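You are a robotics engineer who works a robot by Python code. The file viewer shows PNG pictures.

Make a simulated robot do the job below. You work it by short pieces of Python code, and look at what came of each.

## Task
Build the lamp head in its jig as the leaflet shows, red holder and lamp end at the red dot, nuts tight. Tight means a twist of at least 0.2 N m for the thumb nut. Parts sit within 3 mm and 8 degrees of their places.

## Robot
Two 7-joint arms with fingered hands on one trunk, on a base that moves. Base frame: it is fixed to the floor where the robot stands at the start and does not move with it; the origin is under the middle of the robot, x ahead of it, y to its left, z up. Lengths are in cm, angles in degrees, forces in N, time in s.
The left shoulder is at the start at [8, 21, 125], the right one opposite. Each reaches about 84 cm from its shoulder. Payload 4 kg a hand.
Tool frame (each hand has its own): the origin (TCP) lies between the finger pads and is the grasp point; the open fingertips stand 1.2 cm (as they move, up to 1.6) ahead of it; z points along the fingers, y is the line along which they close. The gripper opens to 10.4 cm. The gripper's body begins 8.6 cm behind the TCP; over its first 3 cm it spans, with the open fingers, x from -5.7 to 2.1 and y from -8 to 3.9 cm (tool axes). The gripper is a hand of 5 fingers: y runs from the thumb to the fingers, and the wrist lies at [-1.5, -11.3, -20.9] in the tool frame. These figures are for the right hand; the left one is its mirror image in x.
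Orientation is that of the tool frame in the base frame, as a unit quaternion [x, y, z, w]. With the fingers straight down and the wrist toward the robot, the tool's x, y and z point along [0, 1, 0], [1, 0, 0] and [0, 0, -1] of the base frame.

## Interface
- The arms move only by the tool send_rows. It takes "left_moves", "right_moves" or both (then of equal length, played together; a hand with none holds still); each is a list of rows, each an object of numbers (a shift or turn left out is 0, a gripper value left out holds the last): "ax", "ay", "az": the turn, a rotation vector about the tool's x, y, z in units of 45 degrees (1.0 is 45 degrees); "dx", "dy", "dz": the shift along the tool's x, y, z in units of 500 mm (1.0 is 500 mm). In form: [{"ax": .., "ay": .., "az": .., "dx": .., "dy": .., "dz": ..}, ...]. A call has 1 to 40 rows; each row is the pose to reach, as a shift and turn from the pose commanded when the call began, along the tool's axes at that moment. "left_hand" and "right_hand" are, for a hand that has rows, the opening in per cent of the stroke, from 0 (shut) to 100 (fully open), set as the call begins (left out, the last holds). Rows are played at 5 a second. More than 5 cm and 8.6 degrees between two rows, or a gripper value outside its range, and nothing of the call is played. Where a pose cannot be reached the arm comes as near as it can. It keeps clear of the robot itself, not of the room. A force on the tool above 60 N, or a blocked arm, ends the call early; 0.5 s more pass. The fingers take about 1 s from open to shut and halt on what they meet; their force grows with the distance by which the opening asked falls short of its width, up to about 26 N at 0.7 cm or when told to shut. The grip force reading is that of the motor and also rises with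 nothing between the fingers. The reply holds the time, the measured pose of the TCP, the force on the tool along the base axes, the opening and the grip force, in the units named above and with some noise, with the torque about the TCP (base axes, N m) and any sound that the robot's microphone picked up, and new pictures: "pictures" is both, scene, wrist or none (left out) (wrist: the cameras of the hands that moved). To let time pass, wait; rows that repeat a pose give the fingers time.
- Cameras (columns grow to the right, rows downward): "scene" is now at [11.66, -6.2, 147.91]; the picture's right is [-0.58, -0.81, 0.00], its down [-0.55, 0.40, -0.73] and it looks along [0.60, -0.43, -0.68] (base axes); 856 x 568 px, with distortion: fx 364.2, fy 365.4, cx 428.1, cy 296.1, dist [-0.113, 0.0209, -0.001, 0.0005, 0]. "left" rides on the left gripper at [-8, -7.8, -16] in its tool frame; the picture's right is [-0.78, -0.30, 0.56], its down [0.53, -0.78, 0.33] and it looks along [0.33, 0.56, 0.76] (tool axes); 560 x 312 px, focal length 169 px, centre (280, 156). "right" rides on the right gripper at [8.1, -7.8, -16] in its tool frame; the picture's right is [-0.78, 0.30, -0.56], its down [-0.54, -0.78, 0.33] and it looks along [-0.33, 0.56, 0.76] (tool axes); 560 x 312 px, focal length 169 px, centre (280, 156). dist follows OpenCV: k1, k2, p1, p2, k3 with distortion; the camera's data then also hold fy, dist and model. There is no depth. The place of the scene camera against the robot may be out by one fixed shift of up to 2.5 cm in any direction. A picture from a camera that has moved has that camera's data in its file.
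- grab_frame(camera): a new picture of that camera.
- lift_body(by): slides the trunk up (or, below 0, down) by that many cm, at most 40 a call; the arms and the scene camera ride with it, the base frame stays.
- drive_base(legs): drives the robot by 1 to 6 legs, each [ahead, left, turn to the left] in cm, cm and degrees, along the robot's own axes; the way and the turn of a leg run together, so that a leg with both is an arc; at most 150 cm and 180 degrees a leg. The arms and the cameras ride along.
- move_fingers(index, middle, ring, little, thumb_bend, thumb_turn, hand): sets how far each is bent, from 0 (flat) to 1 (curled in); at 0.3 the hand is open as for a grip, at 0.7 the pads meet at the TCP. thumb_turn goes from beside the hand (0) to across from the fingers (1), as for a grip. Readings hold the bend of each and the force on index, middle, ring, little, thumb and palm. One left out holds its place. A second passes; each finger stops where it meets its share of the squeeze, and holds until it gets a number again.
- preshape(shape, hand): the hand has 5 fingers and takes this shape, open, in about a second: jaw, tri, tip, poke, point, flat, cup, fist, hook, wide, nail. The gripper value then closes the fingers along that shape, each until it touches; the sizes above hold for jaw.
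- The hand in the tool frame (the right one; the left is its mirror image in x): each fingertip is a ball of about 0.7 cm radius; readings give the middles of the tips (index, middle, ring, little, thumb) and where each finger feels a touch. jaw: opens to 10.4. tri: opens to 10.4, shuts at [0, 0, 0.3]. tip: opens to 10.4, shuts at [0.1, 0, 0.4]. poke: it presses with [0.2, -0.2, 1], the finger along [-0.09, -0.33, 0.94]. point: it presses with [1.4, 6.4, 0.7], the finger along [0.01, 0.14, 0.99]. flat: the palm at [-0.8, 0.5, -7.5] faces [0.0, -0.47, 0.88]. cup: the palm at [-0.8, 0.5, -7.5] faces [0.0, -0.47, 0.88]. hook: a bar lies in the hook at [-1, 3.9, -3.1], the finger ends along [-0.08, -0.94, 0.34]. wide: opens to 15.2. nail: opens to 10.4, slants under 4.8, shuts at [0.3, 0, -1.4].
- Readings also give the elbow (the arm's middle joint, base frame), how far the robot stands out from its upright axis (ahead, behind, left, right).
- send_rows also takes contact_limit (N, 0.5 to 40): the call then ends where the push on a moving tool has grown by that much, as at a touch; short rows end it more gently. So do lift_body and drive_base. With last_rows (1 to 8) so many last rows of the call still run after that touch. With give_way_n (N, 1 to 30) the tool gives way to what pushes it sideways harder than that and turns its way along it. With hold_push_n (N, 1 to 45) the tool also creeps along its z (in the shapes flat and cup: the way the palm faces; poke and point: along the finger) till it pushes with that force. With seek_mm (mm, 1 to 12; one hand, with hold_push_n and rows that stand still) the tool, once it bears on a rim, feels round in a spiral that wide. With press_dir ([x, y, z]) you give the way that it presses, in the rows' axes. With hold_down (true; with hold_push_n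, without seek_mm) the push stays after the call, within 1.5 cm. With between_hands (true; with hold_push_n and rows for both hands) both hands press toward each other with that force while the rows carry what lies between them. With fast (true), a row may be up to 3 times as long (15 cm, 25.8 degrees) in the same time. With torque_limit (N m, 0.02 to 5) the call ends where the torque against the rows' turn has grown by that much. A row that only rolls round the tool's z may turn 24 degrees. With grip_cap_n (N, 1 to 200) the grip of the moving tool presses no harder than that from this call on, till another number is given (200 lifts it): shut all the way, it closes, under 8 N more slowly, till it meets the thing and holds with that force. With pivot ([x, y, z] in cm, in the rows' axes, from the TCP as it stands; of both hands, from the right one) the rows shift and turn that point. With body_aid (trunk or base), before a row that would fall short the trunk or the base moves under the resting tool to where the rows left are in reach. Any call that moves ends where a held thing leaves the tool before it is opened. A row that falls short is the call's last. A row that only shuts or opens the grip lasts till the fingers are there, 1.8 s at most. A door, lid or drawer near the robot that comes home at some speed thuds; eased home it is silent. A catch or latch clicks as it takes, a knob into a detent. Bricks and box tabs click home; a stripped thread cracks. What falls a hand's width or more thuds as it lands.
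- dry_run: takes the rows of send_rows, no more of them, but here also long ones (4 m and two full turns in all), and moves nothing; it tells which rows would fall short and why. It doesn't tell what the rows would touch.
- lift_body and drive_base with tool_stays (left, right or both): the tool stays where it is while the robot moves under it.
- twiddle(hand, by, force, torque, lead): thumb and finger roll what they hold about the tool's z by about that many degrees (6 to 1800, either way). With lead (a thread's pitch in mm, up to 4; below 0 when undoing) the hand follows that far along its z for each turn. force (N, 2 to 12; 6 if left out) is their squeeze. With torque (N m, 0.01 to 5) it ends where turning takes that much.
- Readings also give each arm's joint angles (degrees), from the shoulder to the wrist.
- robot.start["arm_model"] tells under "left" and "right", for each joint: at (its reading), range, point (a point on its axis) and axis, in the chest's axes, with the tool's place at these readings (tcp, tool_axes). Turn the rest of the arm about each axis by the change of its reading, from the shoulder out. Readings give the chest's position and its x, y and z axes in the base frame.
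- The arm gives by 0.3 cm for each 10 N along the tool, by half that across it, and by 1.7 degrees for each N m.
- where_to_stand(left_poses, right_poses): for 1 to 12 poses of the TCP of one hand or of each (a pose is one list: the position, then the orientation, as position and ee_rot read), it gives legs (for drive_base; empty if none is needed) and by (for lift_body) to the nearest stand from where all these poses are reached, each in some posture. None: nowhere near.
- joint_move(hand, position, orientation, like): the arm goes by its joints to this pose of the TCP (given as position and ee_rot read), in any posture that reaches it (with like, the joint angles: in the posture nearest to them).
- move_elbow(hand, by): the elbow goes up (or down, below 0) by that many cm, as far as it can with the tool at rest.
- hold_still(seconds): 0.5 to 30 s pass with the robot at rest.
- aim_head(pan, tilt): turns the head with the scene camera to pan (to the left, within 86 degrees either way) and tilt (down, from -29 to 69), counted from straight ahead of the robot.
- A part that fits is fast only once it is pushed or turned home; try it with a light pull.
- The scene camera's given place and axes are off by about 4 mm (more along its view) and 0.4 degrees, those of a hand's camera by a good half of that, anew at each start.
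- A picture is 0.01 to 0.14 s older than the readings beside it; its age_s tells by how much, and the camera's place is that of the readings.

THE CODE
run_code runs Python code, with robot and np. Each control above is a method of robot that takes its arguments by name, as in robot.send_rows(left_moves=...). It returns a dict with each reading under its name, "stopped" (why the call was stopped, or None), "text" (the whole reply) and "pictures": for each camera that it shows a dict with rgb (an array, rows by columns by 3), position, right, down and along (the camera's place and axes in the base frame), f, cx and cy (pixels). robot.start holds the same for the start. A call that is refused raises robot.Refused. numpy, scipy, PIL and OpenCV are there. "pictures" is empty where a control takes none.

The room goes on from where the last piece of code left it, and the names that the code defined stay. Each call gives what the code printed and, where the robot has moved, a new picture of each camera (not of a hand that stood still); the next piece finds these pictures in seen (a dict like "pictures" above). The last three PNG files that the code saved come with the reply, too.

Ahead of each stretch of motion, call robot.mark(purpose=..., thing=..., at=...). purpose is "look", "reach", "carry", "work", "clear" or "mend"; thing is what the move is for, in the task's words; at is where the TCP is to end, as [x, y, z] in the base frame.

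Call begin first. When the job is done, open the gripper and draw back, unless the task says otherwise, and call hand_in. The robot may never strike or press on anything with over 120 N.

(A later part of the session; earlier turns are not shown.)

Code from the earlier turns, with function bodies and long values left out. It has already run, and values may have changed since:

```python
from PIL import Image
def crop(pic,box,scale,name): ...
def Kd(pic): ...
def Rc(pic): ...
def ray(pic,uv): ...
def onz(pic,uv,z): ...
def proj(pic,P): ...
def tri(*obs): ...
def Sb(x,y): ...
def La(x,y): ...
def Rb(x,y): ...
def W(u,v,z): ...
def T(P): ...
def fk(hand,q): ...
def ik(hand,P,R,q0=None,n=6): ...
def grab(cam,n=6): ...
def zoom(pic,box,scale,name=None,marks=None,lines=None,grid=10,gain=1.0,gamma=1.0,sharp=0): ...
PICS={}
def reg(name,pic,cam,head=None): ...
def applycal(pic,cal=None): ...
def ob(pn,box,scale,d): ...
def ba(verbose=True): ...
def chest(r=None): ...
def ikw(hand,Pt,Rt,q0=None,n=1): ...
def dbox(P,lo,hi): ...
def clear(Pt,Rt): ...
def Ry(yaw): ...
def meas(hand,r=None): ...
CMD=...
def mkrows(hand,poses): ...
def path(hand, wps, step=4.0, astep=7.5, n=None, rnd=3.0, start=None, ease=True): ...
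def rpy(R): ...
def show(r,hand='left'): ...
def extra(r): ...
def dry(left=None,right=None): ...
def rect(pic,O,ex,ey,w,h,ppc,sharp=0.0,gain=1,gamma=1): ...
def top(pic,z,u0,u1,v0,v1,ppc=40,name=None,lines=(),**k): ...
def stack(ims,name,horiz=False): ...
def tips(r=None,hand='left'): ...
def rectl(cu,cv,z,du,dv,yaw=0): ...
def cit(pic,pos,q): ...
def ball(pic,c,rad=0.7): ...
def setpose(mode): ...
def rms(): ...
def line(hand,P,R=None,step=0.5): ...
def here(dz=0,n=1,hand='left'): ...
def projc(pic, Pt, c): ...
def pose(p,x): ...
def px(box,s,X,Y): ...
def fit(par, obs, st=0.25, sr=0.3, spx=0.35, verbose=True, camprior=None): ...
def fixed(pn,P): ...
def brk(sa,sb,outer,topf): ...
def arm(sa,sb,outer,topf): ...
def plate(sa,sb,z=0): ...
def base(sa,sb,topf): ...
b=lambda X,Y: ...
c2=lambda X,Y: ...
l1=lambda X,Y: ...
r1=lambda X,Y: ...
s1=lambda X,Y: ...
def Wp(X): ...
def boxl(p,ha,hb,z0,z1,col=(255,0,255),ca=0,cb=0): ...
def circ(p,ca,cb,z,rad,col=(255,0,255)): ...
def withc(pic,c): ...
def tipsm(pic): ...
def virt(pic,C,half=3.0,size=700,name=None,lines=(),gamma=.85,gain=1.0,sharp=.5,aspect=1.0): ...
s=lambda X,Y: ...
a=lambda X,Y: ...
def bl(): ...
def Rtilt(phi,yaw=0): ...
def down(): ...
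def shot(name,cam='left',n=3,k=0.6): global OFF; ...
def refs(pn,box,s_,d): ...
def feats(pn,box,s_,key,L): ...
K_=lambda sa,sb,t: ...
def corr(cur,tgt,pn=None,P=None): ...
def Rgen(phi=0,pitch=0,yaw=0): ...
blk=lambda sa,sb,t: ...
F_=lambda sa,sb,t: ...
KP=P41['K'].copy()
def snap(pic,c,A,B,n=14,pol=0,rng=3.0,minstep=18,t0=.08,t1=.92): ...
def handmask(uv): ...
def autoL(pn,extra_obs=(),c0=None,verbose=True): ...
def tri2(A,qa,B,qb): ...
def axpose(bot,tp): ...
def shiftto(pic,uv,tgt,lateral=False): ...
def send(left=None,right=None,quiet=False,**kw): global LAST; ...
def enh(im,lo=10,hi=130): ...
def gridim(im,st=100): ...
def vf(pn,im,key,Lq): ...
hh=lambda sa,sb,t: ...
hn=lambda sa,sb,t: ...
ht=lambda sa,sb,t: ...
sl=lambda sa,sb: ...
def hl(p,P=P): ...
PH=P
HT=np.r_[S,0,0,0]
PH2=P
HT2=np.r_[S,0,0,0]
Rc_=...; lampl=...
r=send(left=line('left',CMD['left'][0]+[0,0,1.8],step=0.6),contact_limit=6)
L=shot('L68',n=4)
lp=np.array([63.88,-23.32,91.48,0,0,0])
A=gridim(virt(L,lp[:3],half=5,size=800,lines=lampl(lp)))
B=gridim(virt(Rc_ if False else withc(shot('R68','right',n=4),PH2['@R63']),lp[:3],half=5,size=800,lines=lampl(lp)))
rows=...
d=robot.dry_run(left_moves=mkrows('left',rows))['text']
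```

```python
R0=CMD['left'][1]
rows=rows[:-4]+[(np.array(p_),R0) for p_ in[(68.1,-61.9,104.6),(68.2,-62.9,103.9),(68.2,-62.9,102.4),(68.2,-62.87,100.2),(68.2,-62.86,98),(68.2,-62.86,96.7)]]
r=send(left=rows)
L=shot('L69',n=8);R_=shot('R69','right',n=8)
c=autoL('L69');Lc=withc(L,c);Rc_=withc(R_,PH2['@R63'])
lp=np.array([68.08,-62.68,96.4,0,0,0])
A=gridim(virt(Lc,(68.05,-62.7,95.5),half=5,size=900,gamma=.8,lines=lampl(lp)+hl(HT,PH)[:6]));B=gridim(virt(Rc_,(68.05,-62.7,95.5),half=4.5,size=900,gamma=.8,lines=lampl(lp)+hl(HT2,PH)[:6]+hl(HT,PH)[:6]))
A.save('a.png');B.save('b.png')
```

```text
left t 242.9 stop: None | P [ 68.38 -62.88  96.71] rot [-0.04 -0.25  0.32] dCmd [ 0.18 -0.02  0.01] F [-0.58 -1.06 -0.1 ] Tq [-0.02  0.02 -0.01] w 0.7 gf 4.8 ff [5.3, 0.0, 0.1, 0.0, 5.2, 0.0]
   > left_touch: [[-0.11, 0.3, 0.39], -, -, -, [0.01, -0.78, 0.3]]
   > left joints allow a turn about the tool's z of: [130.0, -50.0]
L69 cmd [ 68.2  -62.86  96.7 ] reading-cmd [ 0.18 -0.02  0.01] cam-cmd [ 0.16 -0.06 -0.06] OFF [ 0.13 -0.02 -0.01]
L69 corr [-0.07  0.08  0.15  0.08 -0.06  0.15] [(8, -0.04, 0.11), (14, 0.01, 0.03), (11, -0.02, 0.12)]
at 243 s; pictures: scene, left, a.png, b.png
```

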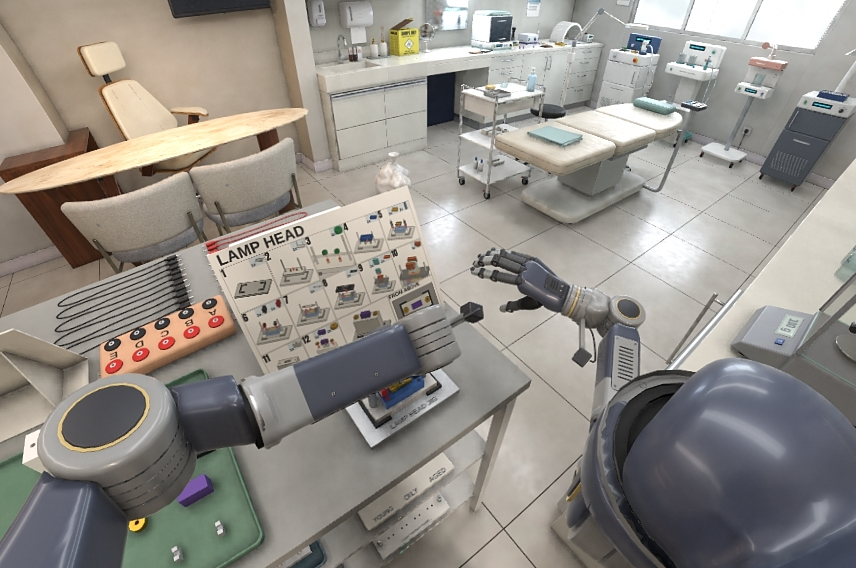

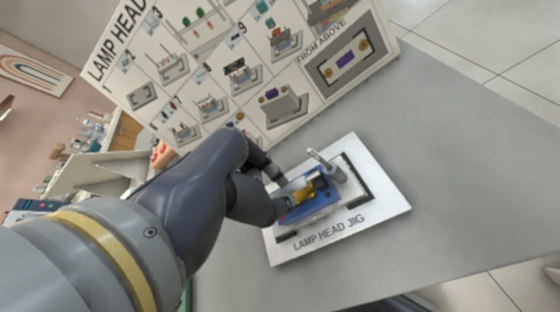

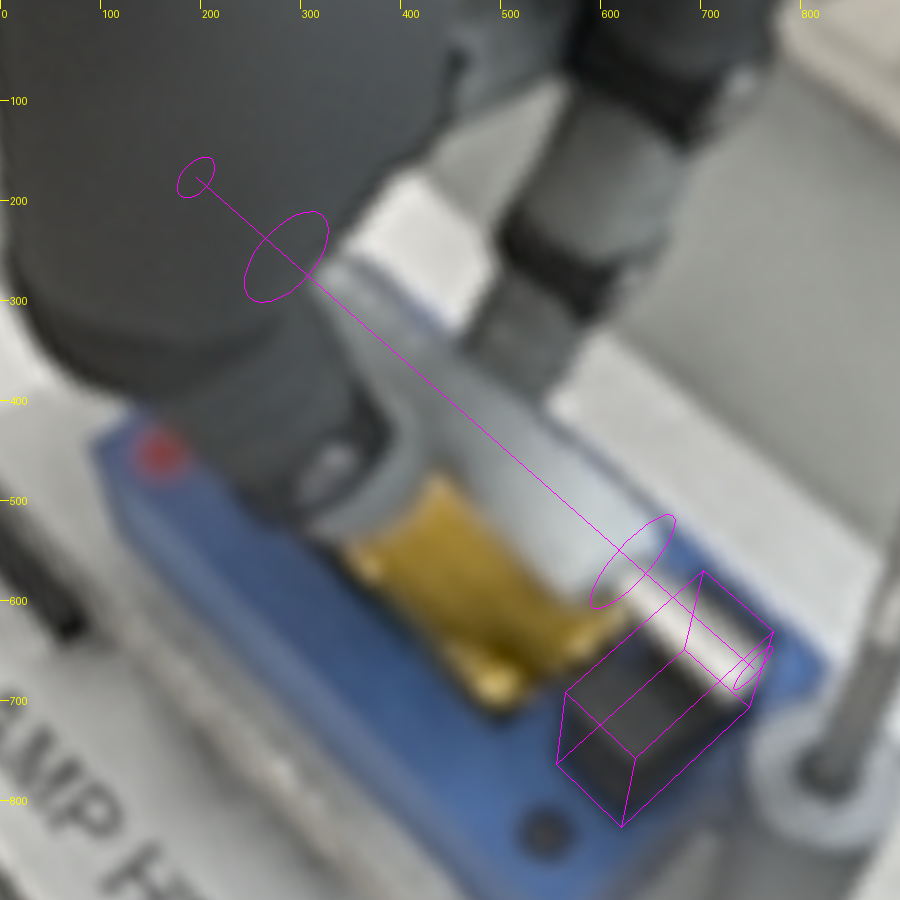

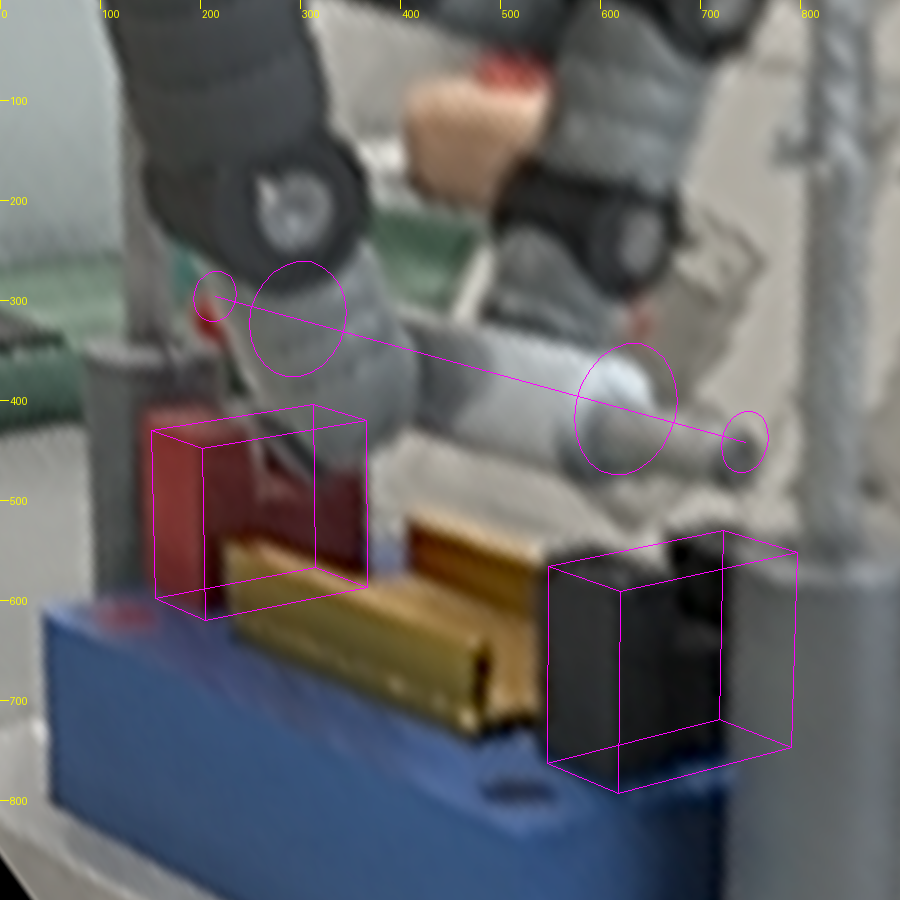

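```python
A0=gridim(virt(Lc,(68.05,-65.5,96),half=2.5,size=800,gamma=.8));B0=gridim(virt(Rc_,(68.05,-65.5,95.8),half=2.5,size=800,gamma=.8));stack([A0,B0],'b.png',True)
oL=vf('L69',A,'La',[([0,-4.33,0],(738,678)),(([0,-4,0],[0,4,0]),[(617,566),(492,442)])])
oR=vf('R69',B,'La',[([0,-4.33,0],(735,452)),([0,-2.7,0],(612,412)),(([0,-4,0],[0,4,0]),[(425,372),(213,315)])])
oK=vf('R69',B,KP,[(blk(-1,1,1),(42,605)),(blk(-1,-1,1),(528,835))])
P=fit({'La':([68.0,-62.68,96.3,0,0,0],[.5,.5,.5,5,.01,5])},oL+oR+oK,camprior={'L69':(c,np.array([.03]*3+[.05]*3)),'R69':(PH2['@R63'],np.array([.12]*3+[.05]*3))})
print(pose(P['La'],[0,3.4,0]),pose(P['La'],[0,-3.4,0]))
Lc=fixed('L69',P);Rc_=fixed('R69',P)
stack([virt(x,(68.05,-62.7,95.5),half=4.8,size=800,gamma=.8,lines=lampl(P['La'])+hl(HT2,PH)[:6]+hl(HT,PH)[:6]) for x in(Lc,Rc_)],'a.png',True)
```

```text
La [ 68.13 -62.65  96.18  -1.58   0.    -2.09] +- [0.07 0.05 0.05 0.53 0.01 1.02]
@L69 [-0.06  0.07  0.15  0.07 -0.07  0.14] +- [0.03 0.03 0.03 0.05 0.05 0.05]
@R69 [ 0.05  0.06 -0.24 -0.24 -0.37 -0.09] +- [0.06 0.08 0.05 0.05 0.05 0.05]
res [('L69', 0.2), ('L69', 0.3), ('R69', 0.4), ('R69', 0.4), ('R69', 0.2), ('R69', 0.4), ('R69', 0.3)]
[ 68.25 -59.26  96.09] [ 68.01 -66.05  96.28]
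at 243 s; pictures: b.png, a.png
```

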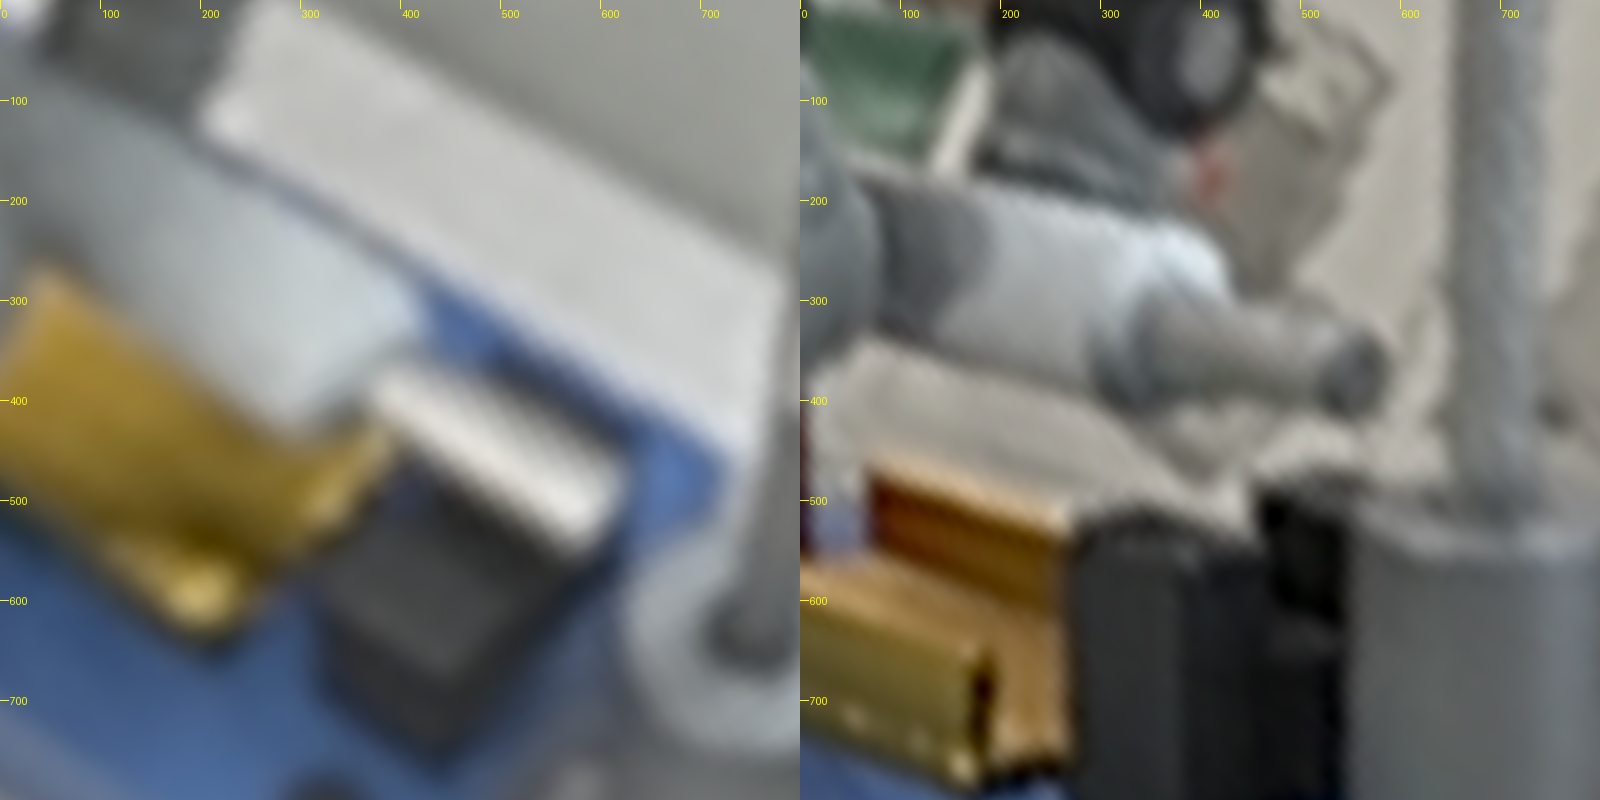

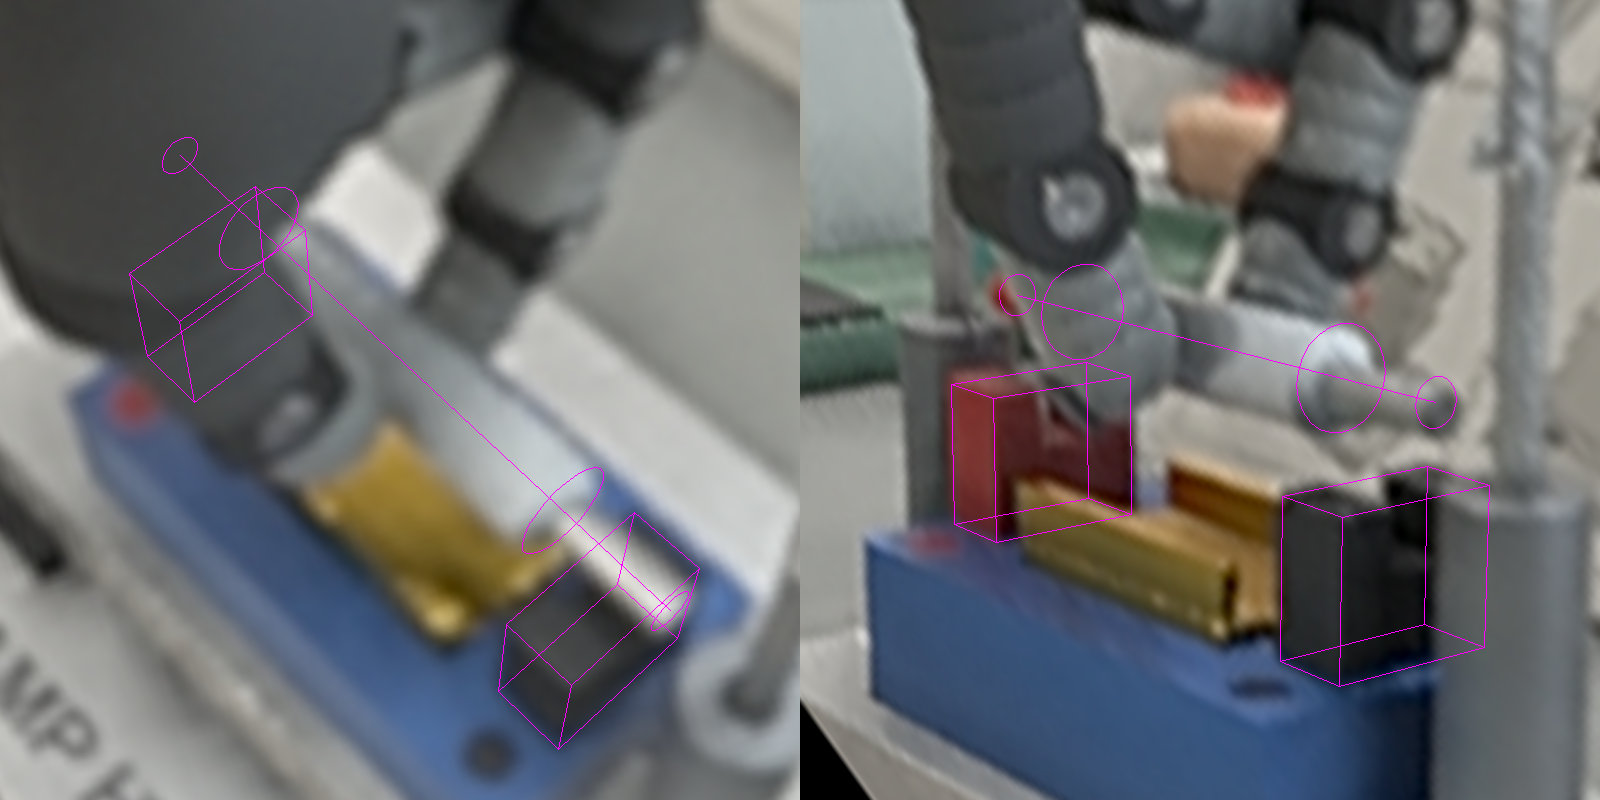

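```python
tg=np.r_[68.1,-62.66,P['La'][2],-0.4,0,-0.6]
Pn,Rn=corr(P['La'],tg,'L69',P);print(Pn,rpy(Rn))
rows=[(Pn+[0,0,-dz],Rn) for dz in(0.3,0.65,0.9,1.15,1.4,1.6)]
r=send(left=rows,contact_limit=2.5)
print(CMD['left'][0],'descended',Pn[2]-CMD['left'][0][2])
L=shot('L70',n=6);R_=shot('R70','right',n=6)
c=autoL('L70');Lc=withc(L,c);Rc_=withc(R_,P['@R69']);CR_=P['@R69']
lp=np.array([68.09,-62.66,94.68,0,0,0])
stack([virt(x,(68.05,-62.7,94.7),half=4.8,size=800,gamma=.8,lines=lampl(lp)) for x in(Lc,Rc_)],'a.png',True)
```

```text
[ 68.17 -62.88  96.7 ] [ 1.18 -0.    1.49]
left t 244.6 stop: stopped in row 6 (left hand): the force on the tool changed by as much as was asked; the commanded pose now lies on the row's line, as far along as the tool got | P [ 68.19 -62.82  95.54] rot [ 1.04 -0.31  1.56] dCmd [ 0.01  0.05 -0.01] F [0.56 0.2  0.3 ] Tq [-0.    0.04 -0.03] w 0.64 gf 5.6 ff [5.7, 0.1, 0.0, 0.0, 5.0, 0.0]
   > left_touch: [[-0.09, 0.46, 0.57], -, -, -, [0.02, -0.78, 0.34]]
   > left joints allow a turn about the tool's z of: [130.0, -40.0]
   > stopped in row 6 (left hand): the force on the tool changed by as much as was asked; the commanded pose now lies on the row's line, as far along as the tool got
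[ 68.17 -62.88  95.55] descended 1.1419785844533124
L70 cmd [ 68.17 -62.88  95.55] reading-cmd [ 0.01  0.05 -0.01] cam-cmd [ 0.1  -0.16  0.05] OFF [ 0.08 -0.04  0.  ]
L70 corr [-0.04  0.11  0.17  0.09 -0.08  0.21] [(6, 0.03, 0.03), (14, 0.01, 0.02), (11, -0.07, 0.18)]
at 245 s; pictures: scene, left, a.png
```

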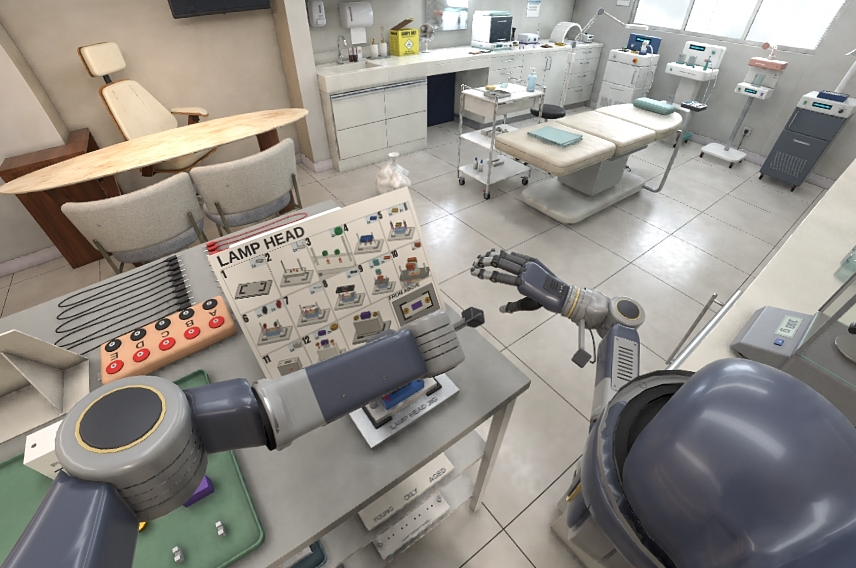

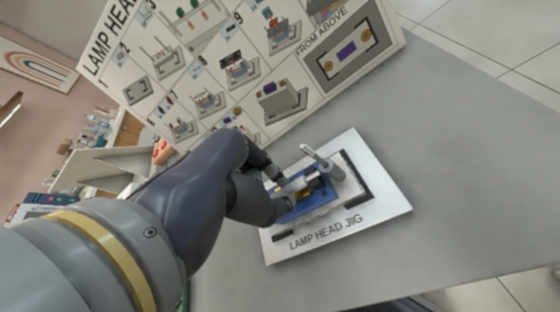

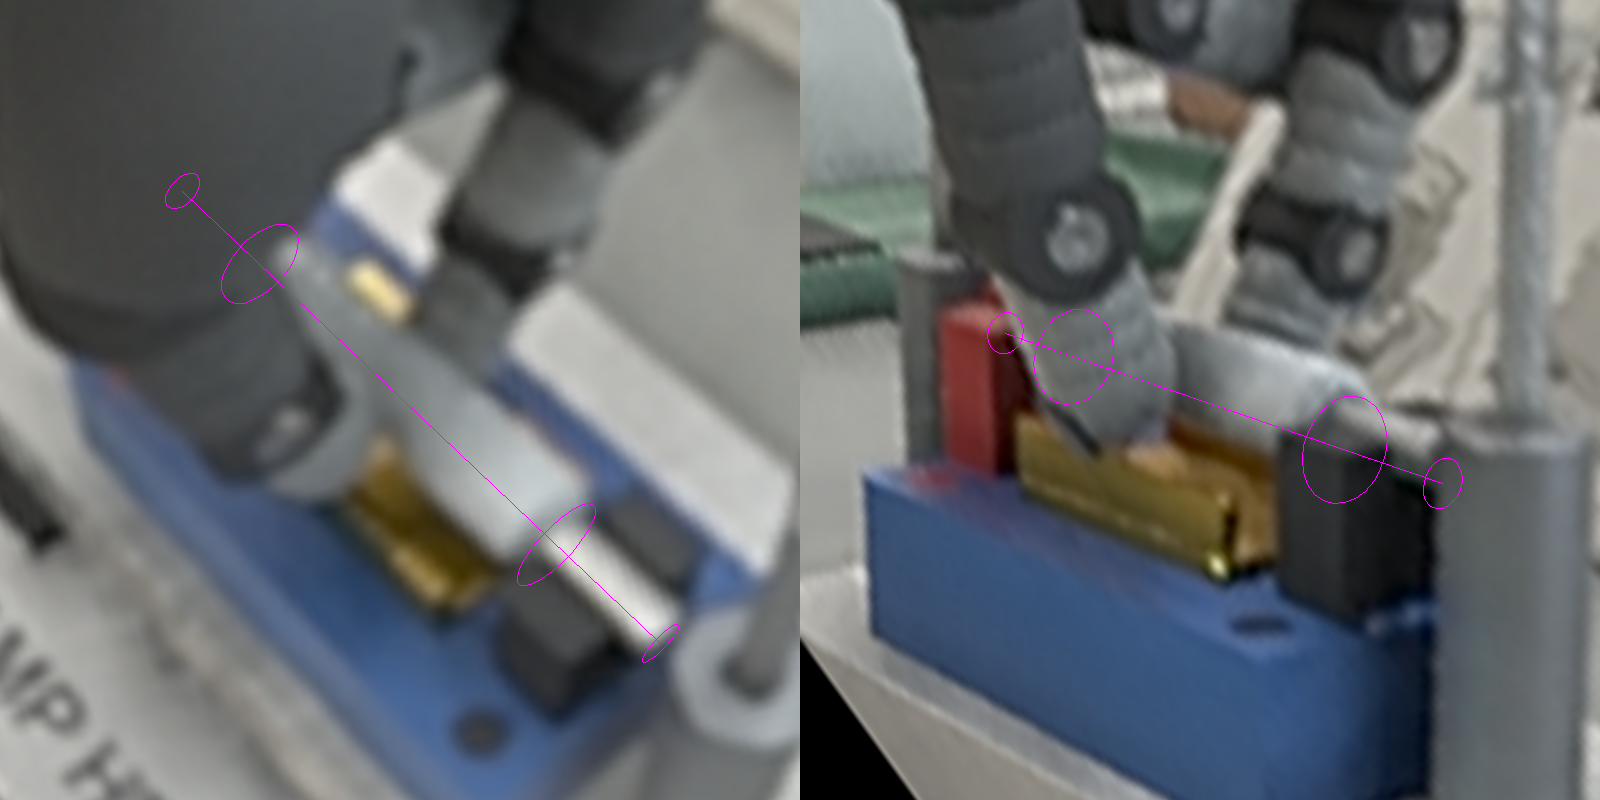

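```python
def nl(p,P=PH): return [(Wp([pose(p,[a_,sb*P['hb'],z_]) for a_,z_ in((-P['ha'],0),(-P['ha'],P['hh']),(-P['na'],P['hh']),(-P['na'],P['hh']-P['nd']),(P['na'],P['hh']-P['nd']),(P['na'],P['hh']),(P['ha'],P['hh']),(P['ha'],0))]),(0,255,0)) for sb in(-1,1)]
R_=shot('R70','right',n=10);Rc_=withc(R_,CR_)
lp=np.array([68.09,-62.66,95.12,0,0,0])
stack([virt(Rc_,(68.05,-59.4,95),half=2.2,size=800,gamma=.8,lines=x) for x in([],lampl(lp)+nl(HT2))],'a.png',True)
stack([virt(Rc_,(68.05,-65.4,95),half=2.2,size=800,gamma=.8,lines=x) for x in([],lampl(lp)+nl(HT))],'b.png',True)
```

```text
at 245 s; pictures: a.png, b.png
```

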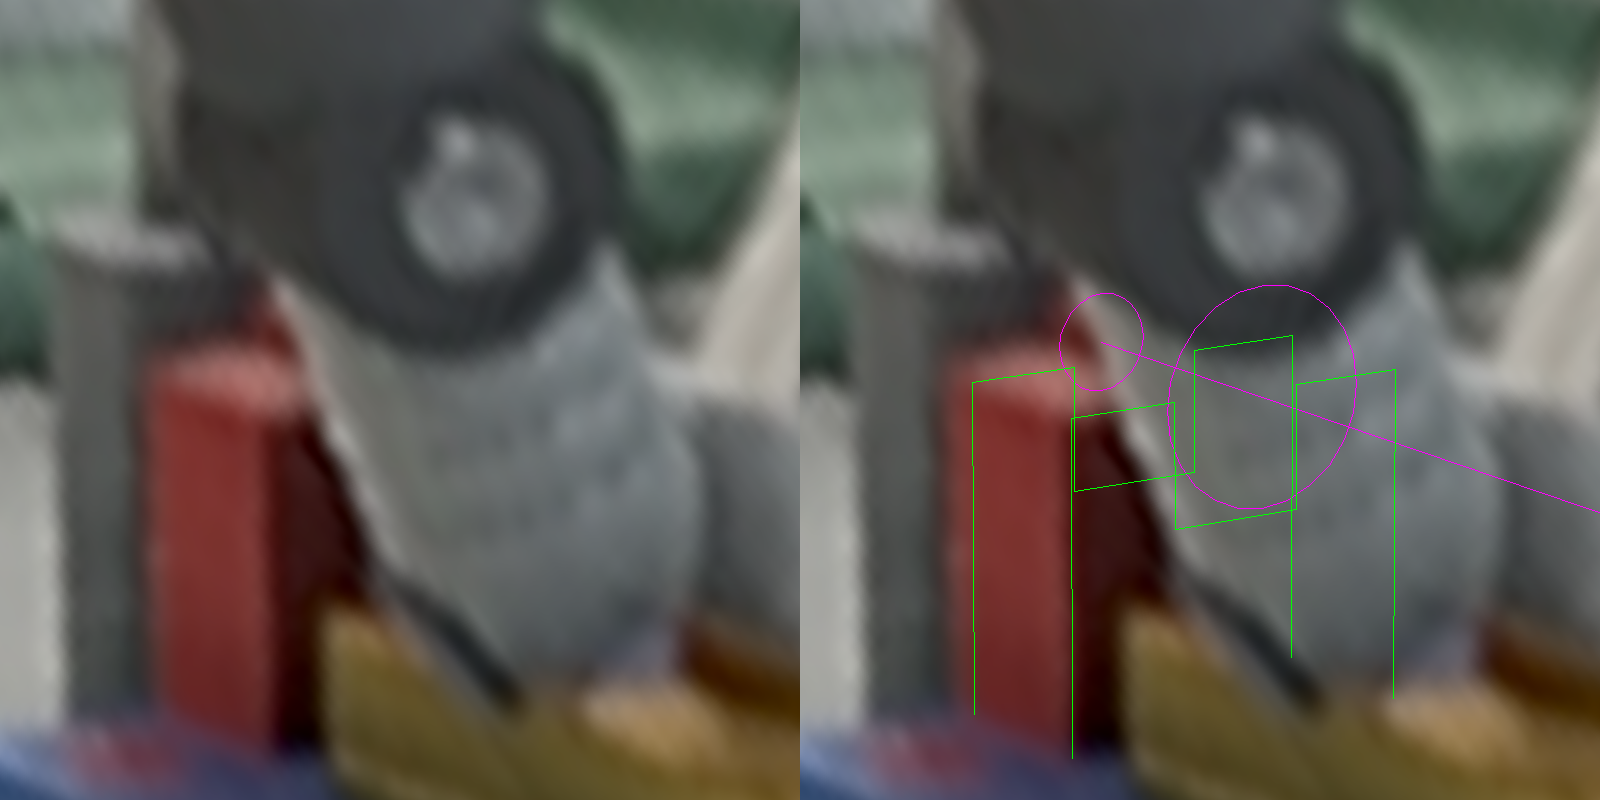

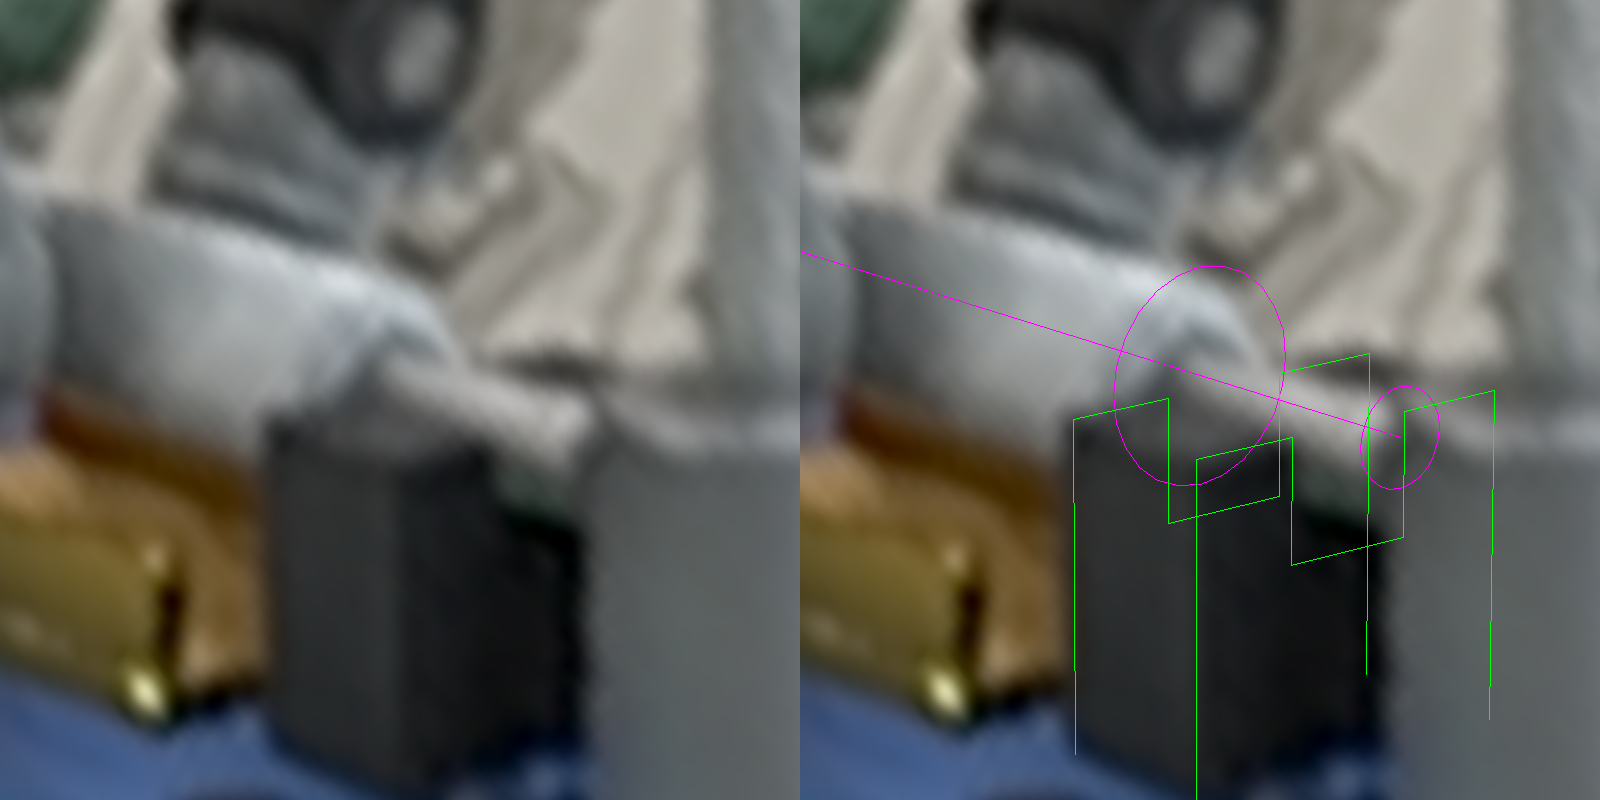

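```python
def seen_in(Pt,maxd=60):
    out=[]
    for k,p_ in PICS.items():
        if k.startswith('_'): continue
        q=proj(p_,W(*Pt))[0];dvec=W(*Pt)-p_['position'];h_,w_=p_['rgb'].shape[:2]
        if dvec@np.array(p_['along'])>0 and 10<q[0]<w_-10 and 10<q[1]<h_-10 and np.linalg.norm(dvec)<maxd: out.append((k,round(float(np.linalg.norm(dvec))),np.round(q),np.round(T(p_['position']))))
    return out
for x in seen_in((80.3,-23.25,89)): print(x)
ims=[gridim(virt(PICS[k],(80.3,-23.25,89),half=3.8,size=450,aspect=1.8,gamma=.6)) for k in('L36','L67','L40','S68')]
o=Image.new('RGB',(1620,900))
for i,im in enumerate(ims): o.paste(im,((i%2)*810,(i//2)*450))
o.save('a.png')
```

```text
('L1', 59, array([275., 215.]), array([ 64., -54., 137.]))
('L8', 57, array([152., 222.]), array([ 60., -72., 108.]))
('L9', 57, array([155., 227.]), array([ 60., -73., 107.]))
('L10', 57, array([150., 226.]), array([ 60., -73., 106.]))
('L11', 31, array([417.,  62.]), array([ 64., -10., 112.]))
('L12', 28, array([422.,  29.]), array([ 64., -10., 107.]))
('L16', 27, array([420.,  28.]), array([ 64., -10., 107.]))
('L17', 56, array([146., 225.]), array([ 60., -72., 108.]))
('L18', 56, array([137., 225.]), array([ 60., -73., 106.]))
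('L26', 57, array([224., 214.]), array([ 61., -75., 103.]))
('L27', 57, array([222., 214.]), array([ 60., -75., 103.]))
('L28', 57, array([222., 214.]), array([ 60., -75., 102.]))
('L31', 57, array([162., 225.]), array([ 60., -72., 111.]))
('L32', 57, array([163., 223.]), array([ 60., -73., 108.]))
('L33', 57, array([162., 223.]), array([ 60., -73., 108.]))
('L34', 25, array([519.,  61.]), array([ 72.,  -9., 108.]))
('L35', 24, array([536.,  40.]), array([ 72.,  -9., 106.]))
('L36', 30, array([334., 155.]), array([ 67., -26., 115.]))
('L37', 23, array([301., 140.]), array([ 66., -27., 107.]))
('L38', 22, array([297., 136.]), array([ 66., -27., 105.]))
('L39', 24, array([307., 145.]), array([ 67., -27., 108.]))
('L40', 38, array([215., 182.]), array([ 60., -48., 109.]))
('L41', 56, array([163., 224.]), array([ 60., -71., 111.]))
('L42', 56, array([157., 220.]), array([ 61., -71., 111.]))
('L43', 56, array([157., 220.]), array([ 61., -71., 111.]))
('L46', 57, array([211., 215.]), array([ 60., -65., 121.]))
('L47', 55, array([203., 216.]), array([ 60., -65., 119.]))
('L57', 59, array([160., 227.]), array([ 60., -74., 112.]))
('L58', 59, array([155., 236.]), array([ 60., -74., 110.]))
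('L59', 59, array([155., 236.]), array([ 60., -74., 110.]))
('L60', 60, array([165., 236.]), array([ 60., -74., 113.]))
('L63', 58, array([246., 210.]), array([ 60., -75., 106.]))
('L64', 57, array([243., 215.]), array([ 60., -74., 106.]))
('L65', 57, array([240., 216.]), array([ 60., -74., 105.]))
('L66', 32, array([265., 112.]), array([ 56., -32., 108.]))
('L67', 31, array([257., 106.]), array([ 56., -32., 106.]))
('L68', 32, array([264., 111.]), array([ 56., -32., 108.]))
('L69', 57, array([169., 223.]), array([ 60., -71., 113.]))
('L70', 57, array([168., 219.]), array([ 61., -71., 111.]))
at 245 s; pictures: a.png
```

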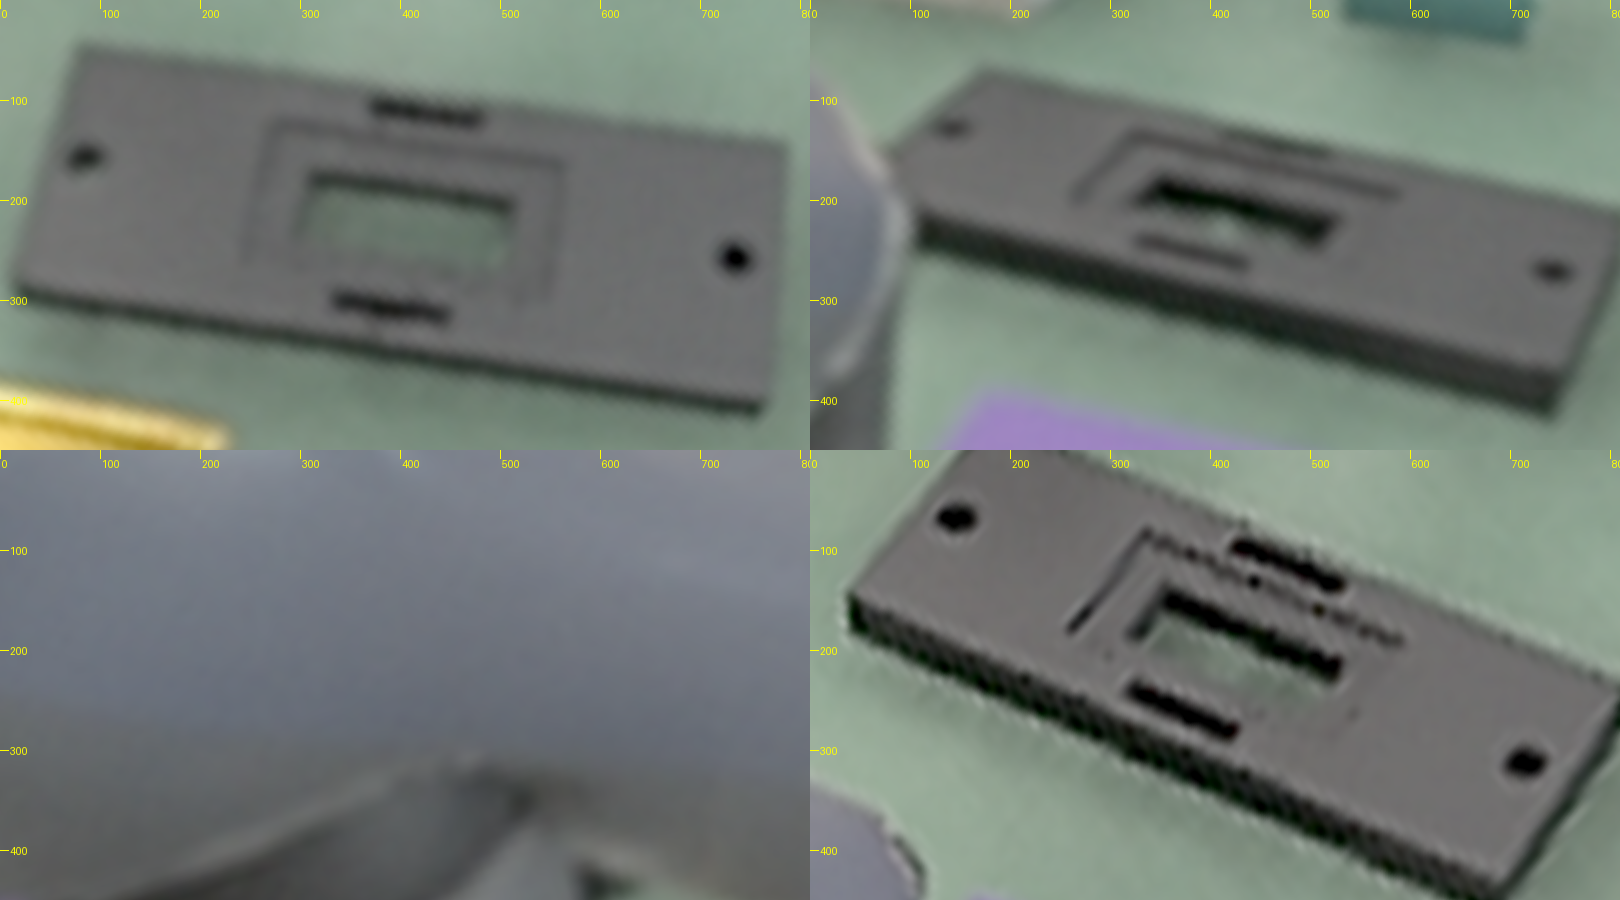

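```python
pp=lambda sa,sb,t:(lambda P:[sa*P['pa'],sb*P['pb'],t*P['ph']])
ph_=lambda sb:(lambda P:[0,sb*P['hb5'],P['ph']])
pk=lambda sa,sb:(lambda P:[sa*P['ka'],sb*P['kb'],P['ph']])
ps=lambda sa,sb:(lambda P:[sa*P['ca'],sb*P['cb'],P['ph']])
i36,i67,_,i68=ims
ob=vf('L36',i36,'PL',[(pp(1,1,1),(76,42)),(pp(1,-1,1),(790,142)),(pp(-1,1,1),(12,283)),(pp(-1,-1,1),(765,400)),(pp(-1,-1,0),(760,418)),(ph_(1),(85,157)),(ph_(-1),(734,258)),(pk(1,1),(272,118)),(pk(1,-1),(568,160)),(pk(-1,-1),(550,305)),(pk(-1,1),(243,262)),(ps(1,1),(370,105)),(ps(1,-1),(487,121)),(ps(-1,1),(332,299)),(ps(-1,-1),(452,316))])
ob+=vf('L67',i67,'PL',[(pp(1,1,1),(178,64)),(pp(-1,-1,1),(752,374)),(pp(-1,-1,0),(745,424)),(ph_(1),(141,128)),(ph_(-1),(742,271)),((pp(-1,1,1),pp(-1,-1,1)),[(110,208)]),((pp(-1,1,0),pp(-1,-1,0)),[(110,248)]),(pk(1,1),(325,128)),(pk(1,-1),(592,188)),(ps(-1,1),(325,238)),(ps(-1,-1),(442,266))])
ob+=vf('S68',i68,'PL',[(pp(-1,1,1),(37,142)),(pp(-1,1,0),(40,183)),(ph_(1),(146,68)),(ph_(-1),(715,313)),(pk(1,1),(337,78)),(pk(1,-1),(598,187)),(pk(-1,1),(255,182)),(ps(1,1),(420,92)),(ps(1,-1),(538,138)),(ps(-1,1),(315,237)),(ps(-1,-1),(430,285))])
PP=fit({'PL':([80.3,-23.25,88.49,0,0,0],[.5,.5,.1,.1,.1,3]),'pa':(2.35,.2),'pb':(6.15,.2),'ph':(.8,.2),'hb5':(5.5,.03),'ka':(1.35,.2),'kb':(2.55,.2),'ca':(1.85,.2),'cb':(.95,.2)},ob,st=.12,sr=.15,camprior={'S68':(np.zeros(6),np.array([.5]*3+[.3]*3))})
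```

```text
PL [ 80.55 -23.56  88.47   0.09  -0.    -2.85] +- [0.13 0.13 0.09 0.11 0.1  0.36]
pa 2.4 +- 0.03
pb 6.19 +- 0.03
ph 0.92 +- 0.06
hb5 5.48 +- 0.02
ka 1.38 +- 0.03
kb 2.53 +- 0.02
ca 1.85 +- 0.03
cb 1.05 +- 0.02
@L36 [ 0.04  0.11 -0.02  0.24 -0.02 -2.14] +- [0.1  0.11 0.1  0.17 0.14 0.4 ]
@L67 [-0.06 -0.08  0.06 -0.4   0.02  0.32] +- [0.1  0.11 0.1  0.2  0.14 0.2 ]
@S68 [-0.01 -0.18 -0.13 -0.42 -0.04  0.62] +- [0.33 0.35 0.35 0.27 0.24 0.31]
res [('L36', 0.9), ('L36', 0.1), ('L36', 0.5), ('L36', 0.2), ('L36', 0.5), ('L36', 0.4), ('L36', 0.3), ('L36', 0.4), ('L36', 0.1), ('L36', 0.3), ('L36', 0.4), ('L36', 0.2), ('L36', 0.2), ('L36', 0.6), ('L36', 0.1), ('L67', 0.6), ('L67', 0.6), ('L67', 0.7), ('L67', 0.3), ('L67', 0.3), ('L67', 0.2), ('L67', 0.6), ('L67', 0.2), ('L67', 0.1), ('L67', 0.2), ('L67', 0.3), ('S68', 0.4), ('S68', 0.1), ('S68', 0.1), ('S68', 0.4), ('S68', 0.2), ('S68', 0.1), ('S68', 0.2), ('S68', 0.2), ('S68', 0.5), ('S68', 0.3), ('S68', 0.1)]
at 245 s; pictures: none, as the robot has not moved
```

```python
ims=[top(PICS[k],89.35,75,86,-32,-15,45,gamma=.7) for k in('S11','S34','S68','L68')]
o=Image.new('RGB',(1530,990))
for i,im in enumerate(ims): o.paste(im,((i%2)*765,(i//2)*495))
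o.save('a.png')
PP=fit({'PL':([80.3,-23.25,88.49,0,0,0],[.5,.5,.1,.1,.1,3]),'PL0':([80.3,-23.25,88.49,0,0,0],[.5,.5,.1,.1,.1,3]),'pa':(2.35,.2),'pb':(6.15,.2),'ph':(.8,.2),'hb5':(5.5,.03),'ka':(1.35,.2),'kb':(2.55,.2),'ca':(1.85,.2),'cb':(.95,.2)},[(pn,(lambda P,f=f:f({**P,'PL':P['PL0']})) if pn=='L36' else f,q) for pn,f,q in ob],st=.12,sr=.15,camprior={'S68':(np.zeros(6),np.array([.5]*3+[.3]*3))})
```

```text
PL [ 80.55 -23.51  88.49   0.02  -0.01  -4.72] +- [0.18 0.14 0.09 0.1  0.1  0.3 ]
PL0 [ 80.4  -23.29  88.46   0.01  -0.     0.26] +- [0.15 0.14 0.09 0.1  0.1  0.27]
pa 2.39 +- 0.03
pb 6.21 +- 0.03
ph 0.96 +- 0.05
hb5 5.49 +- 0.02
ka 1.37 +- 0.03
kb 2.54 +- 0.02
ca 1.83 +- 0.03
cb 1.05 +- 0.02
@L36 [-0.01  0.    0.04 -0.02  0.    0.  ] +- [0.12 0.12 0.1  0.15 0.15 0.15]
@L67 [-0.01  0.01  0.01 -0.05  0.02  0.05] +- [0.12 0.12 0.1  0.14 0.14 0.15]
@S68 [-0.05  0.01 -0.22  0.03  0.09 -0.09] +- [0.33 0.32 0.35 0.24 0.24 0.24]
res [('L36', 0.4), ('L36', 0.2), ('L36', 0.2), ('L36', 0.4), ('L36', 0.1), ('L36', 0.4), ('L36', 0.2), ('L36', 0.2), ('L36', 0.0), ('L36', 0.2), ('L36', 0.2), ('L36', 0.4), ('L36', 0.3), ('L36', 0.5), ('L36', 0.2), ('L67', 0.2), ('L67', 0.3), ('L67', 0.3), ('L67', 0.2), ('L67', 0.2), ('L67', 0.2), ('L67', 0.4), ('L67', 0.1), ('L67', 0.3), ('L67', 0.2), ('L67', 0.2), ('S68', 0.1), ('S68', 0.2), ('S68', 0.1), ('S68', 0.2), ('S68', 0.1), ('S68', 0.1), ('S68', 0.2), ('S68', 0.4), ('S68', 0.4), ('S68', 0.2), ('S68', 0.2)]
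at 245 s; pictures: a.png
```

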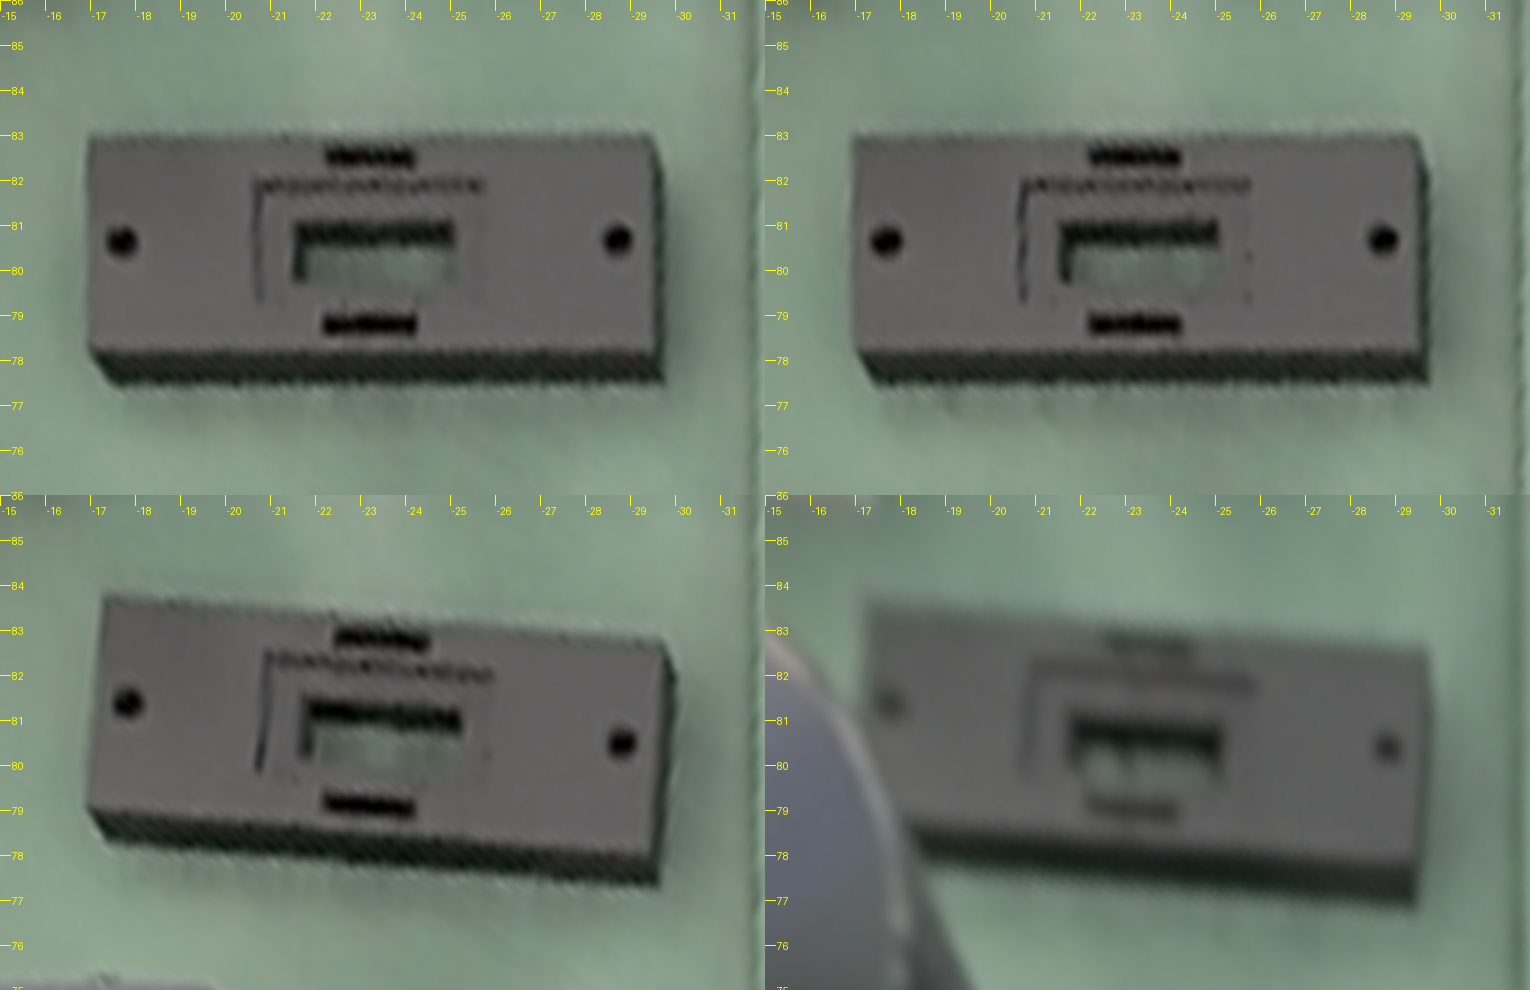

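```python
robot.mark(purpose='clear',thing='lamp',at=[float(x) for x in W(68.2,-62.9,104.5)])
P0=CMD['left'][0].copy();R0=CMD['left'][1]
r=send(left=[(P0+[0,0,dz],R0) for dz in(0.0,0.02,0.08,0.6,2.0,4.0)],left_hand=24)
L=shot('L71',n=6);R_=shot('R71','right',n=6)
c=autoL('L71');Lc=withc(L,c);Rc_=withc(R_,CR_)
lp=np.array([68.09,-62.66,94.68,0,0,0])
stack([virt(x,(68.05,-62.7,94.7),half=4.8,size=800,gamma=.8,lines=lampl(lp)) for x in(Lc,Rc_)],'a.png',True)
```

```text
left t 247.4 stop: None | P [ 68.2  -62.87  99.46] rot [ 1.04 -0.31  1.56] dCmd [ 0.03  0.01 -0.09] F [ 0.09  0.03 -0.1 ] Tq [ 0.01 -0.03  0.  ] w 2.62 gf 0.0 ff [0.0, 0.0, 0.0, 0.1, 0.0, 0.0]
   > left joints allow a turn about the tool's z of: [130.0, -40.0]
L71 cmd [ 68.17 -62.88  99.55] reading-cmd [ 0.03  0.01 -0.09] cam-cmd [ 0.16 -0.22  0.08] OFF [ 0.09 -0.08 -0.  ]
L71 corr [ 0.    0.06  0.1   0.05 -0.07  0.21] [(9, 0.1, 0.11), (14, 0.01, 0.05), (11, 0.0, 0.19)]
at 247 s; pictures: scene, left, a.png
```

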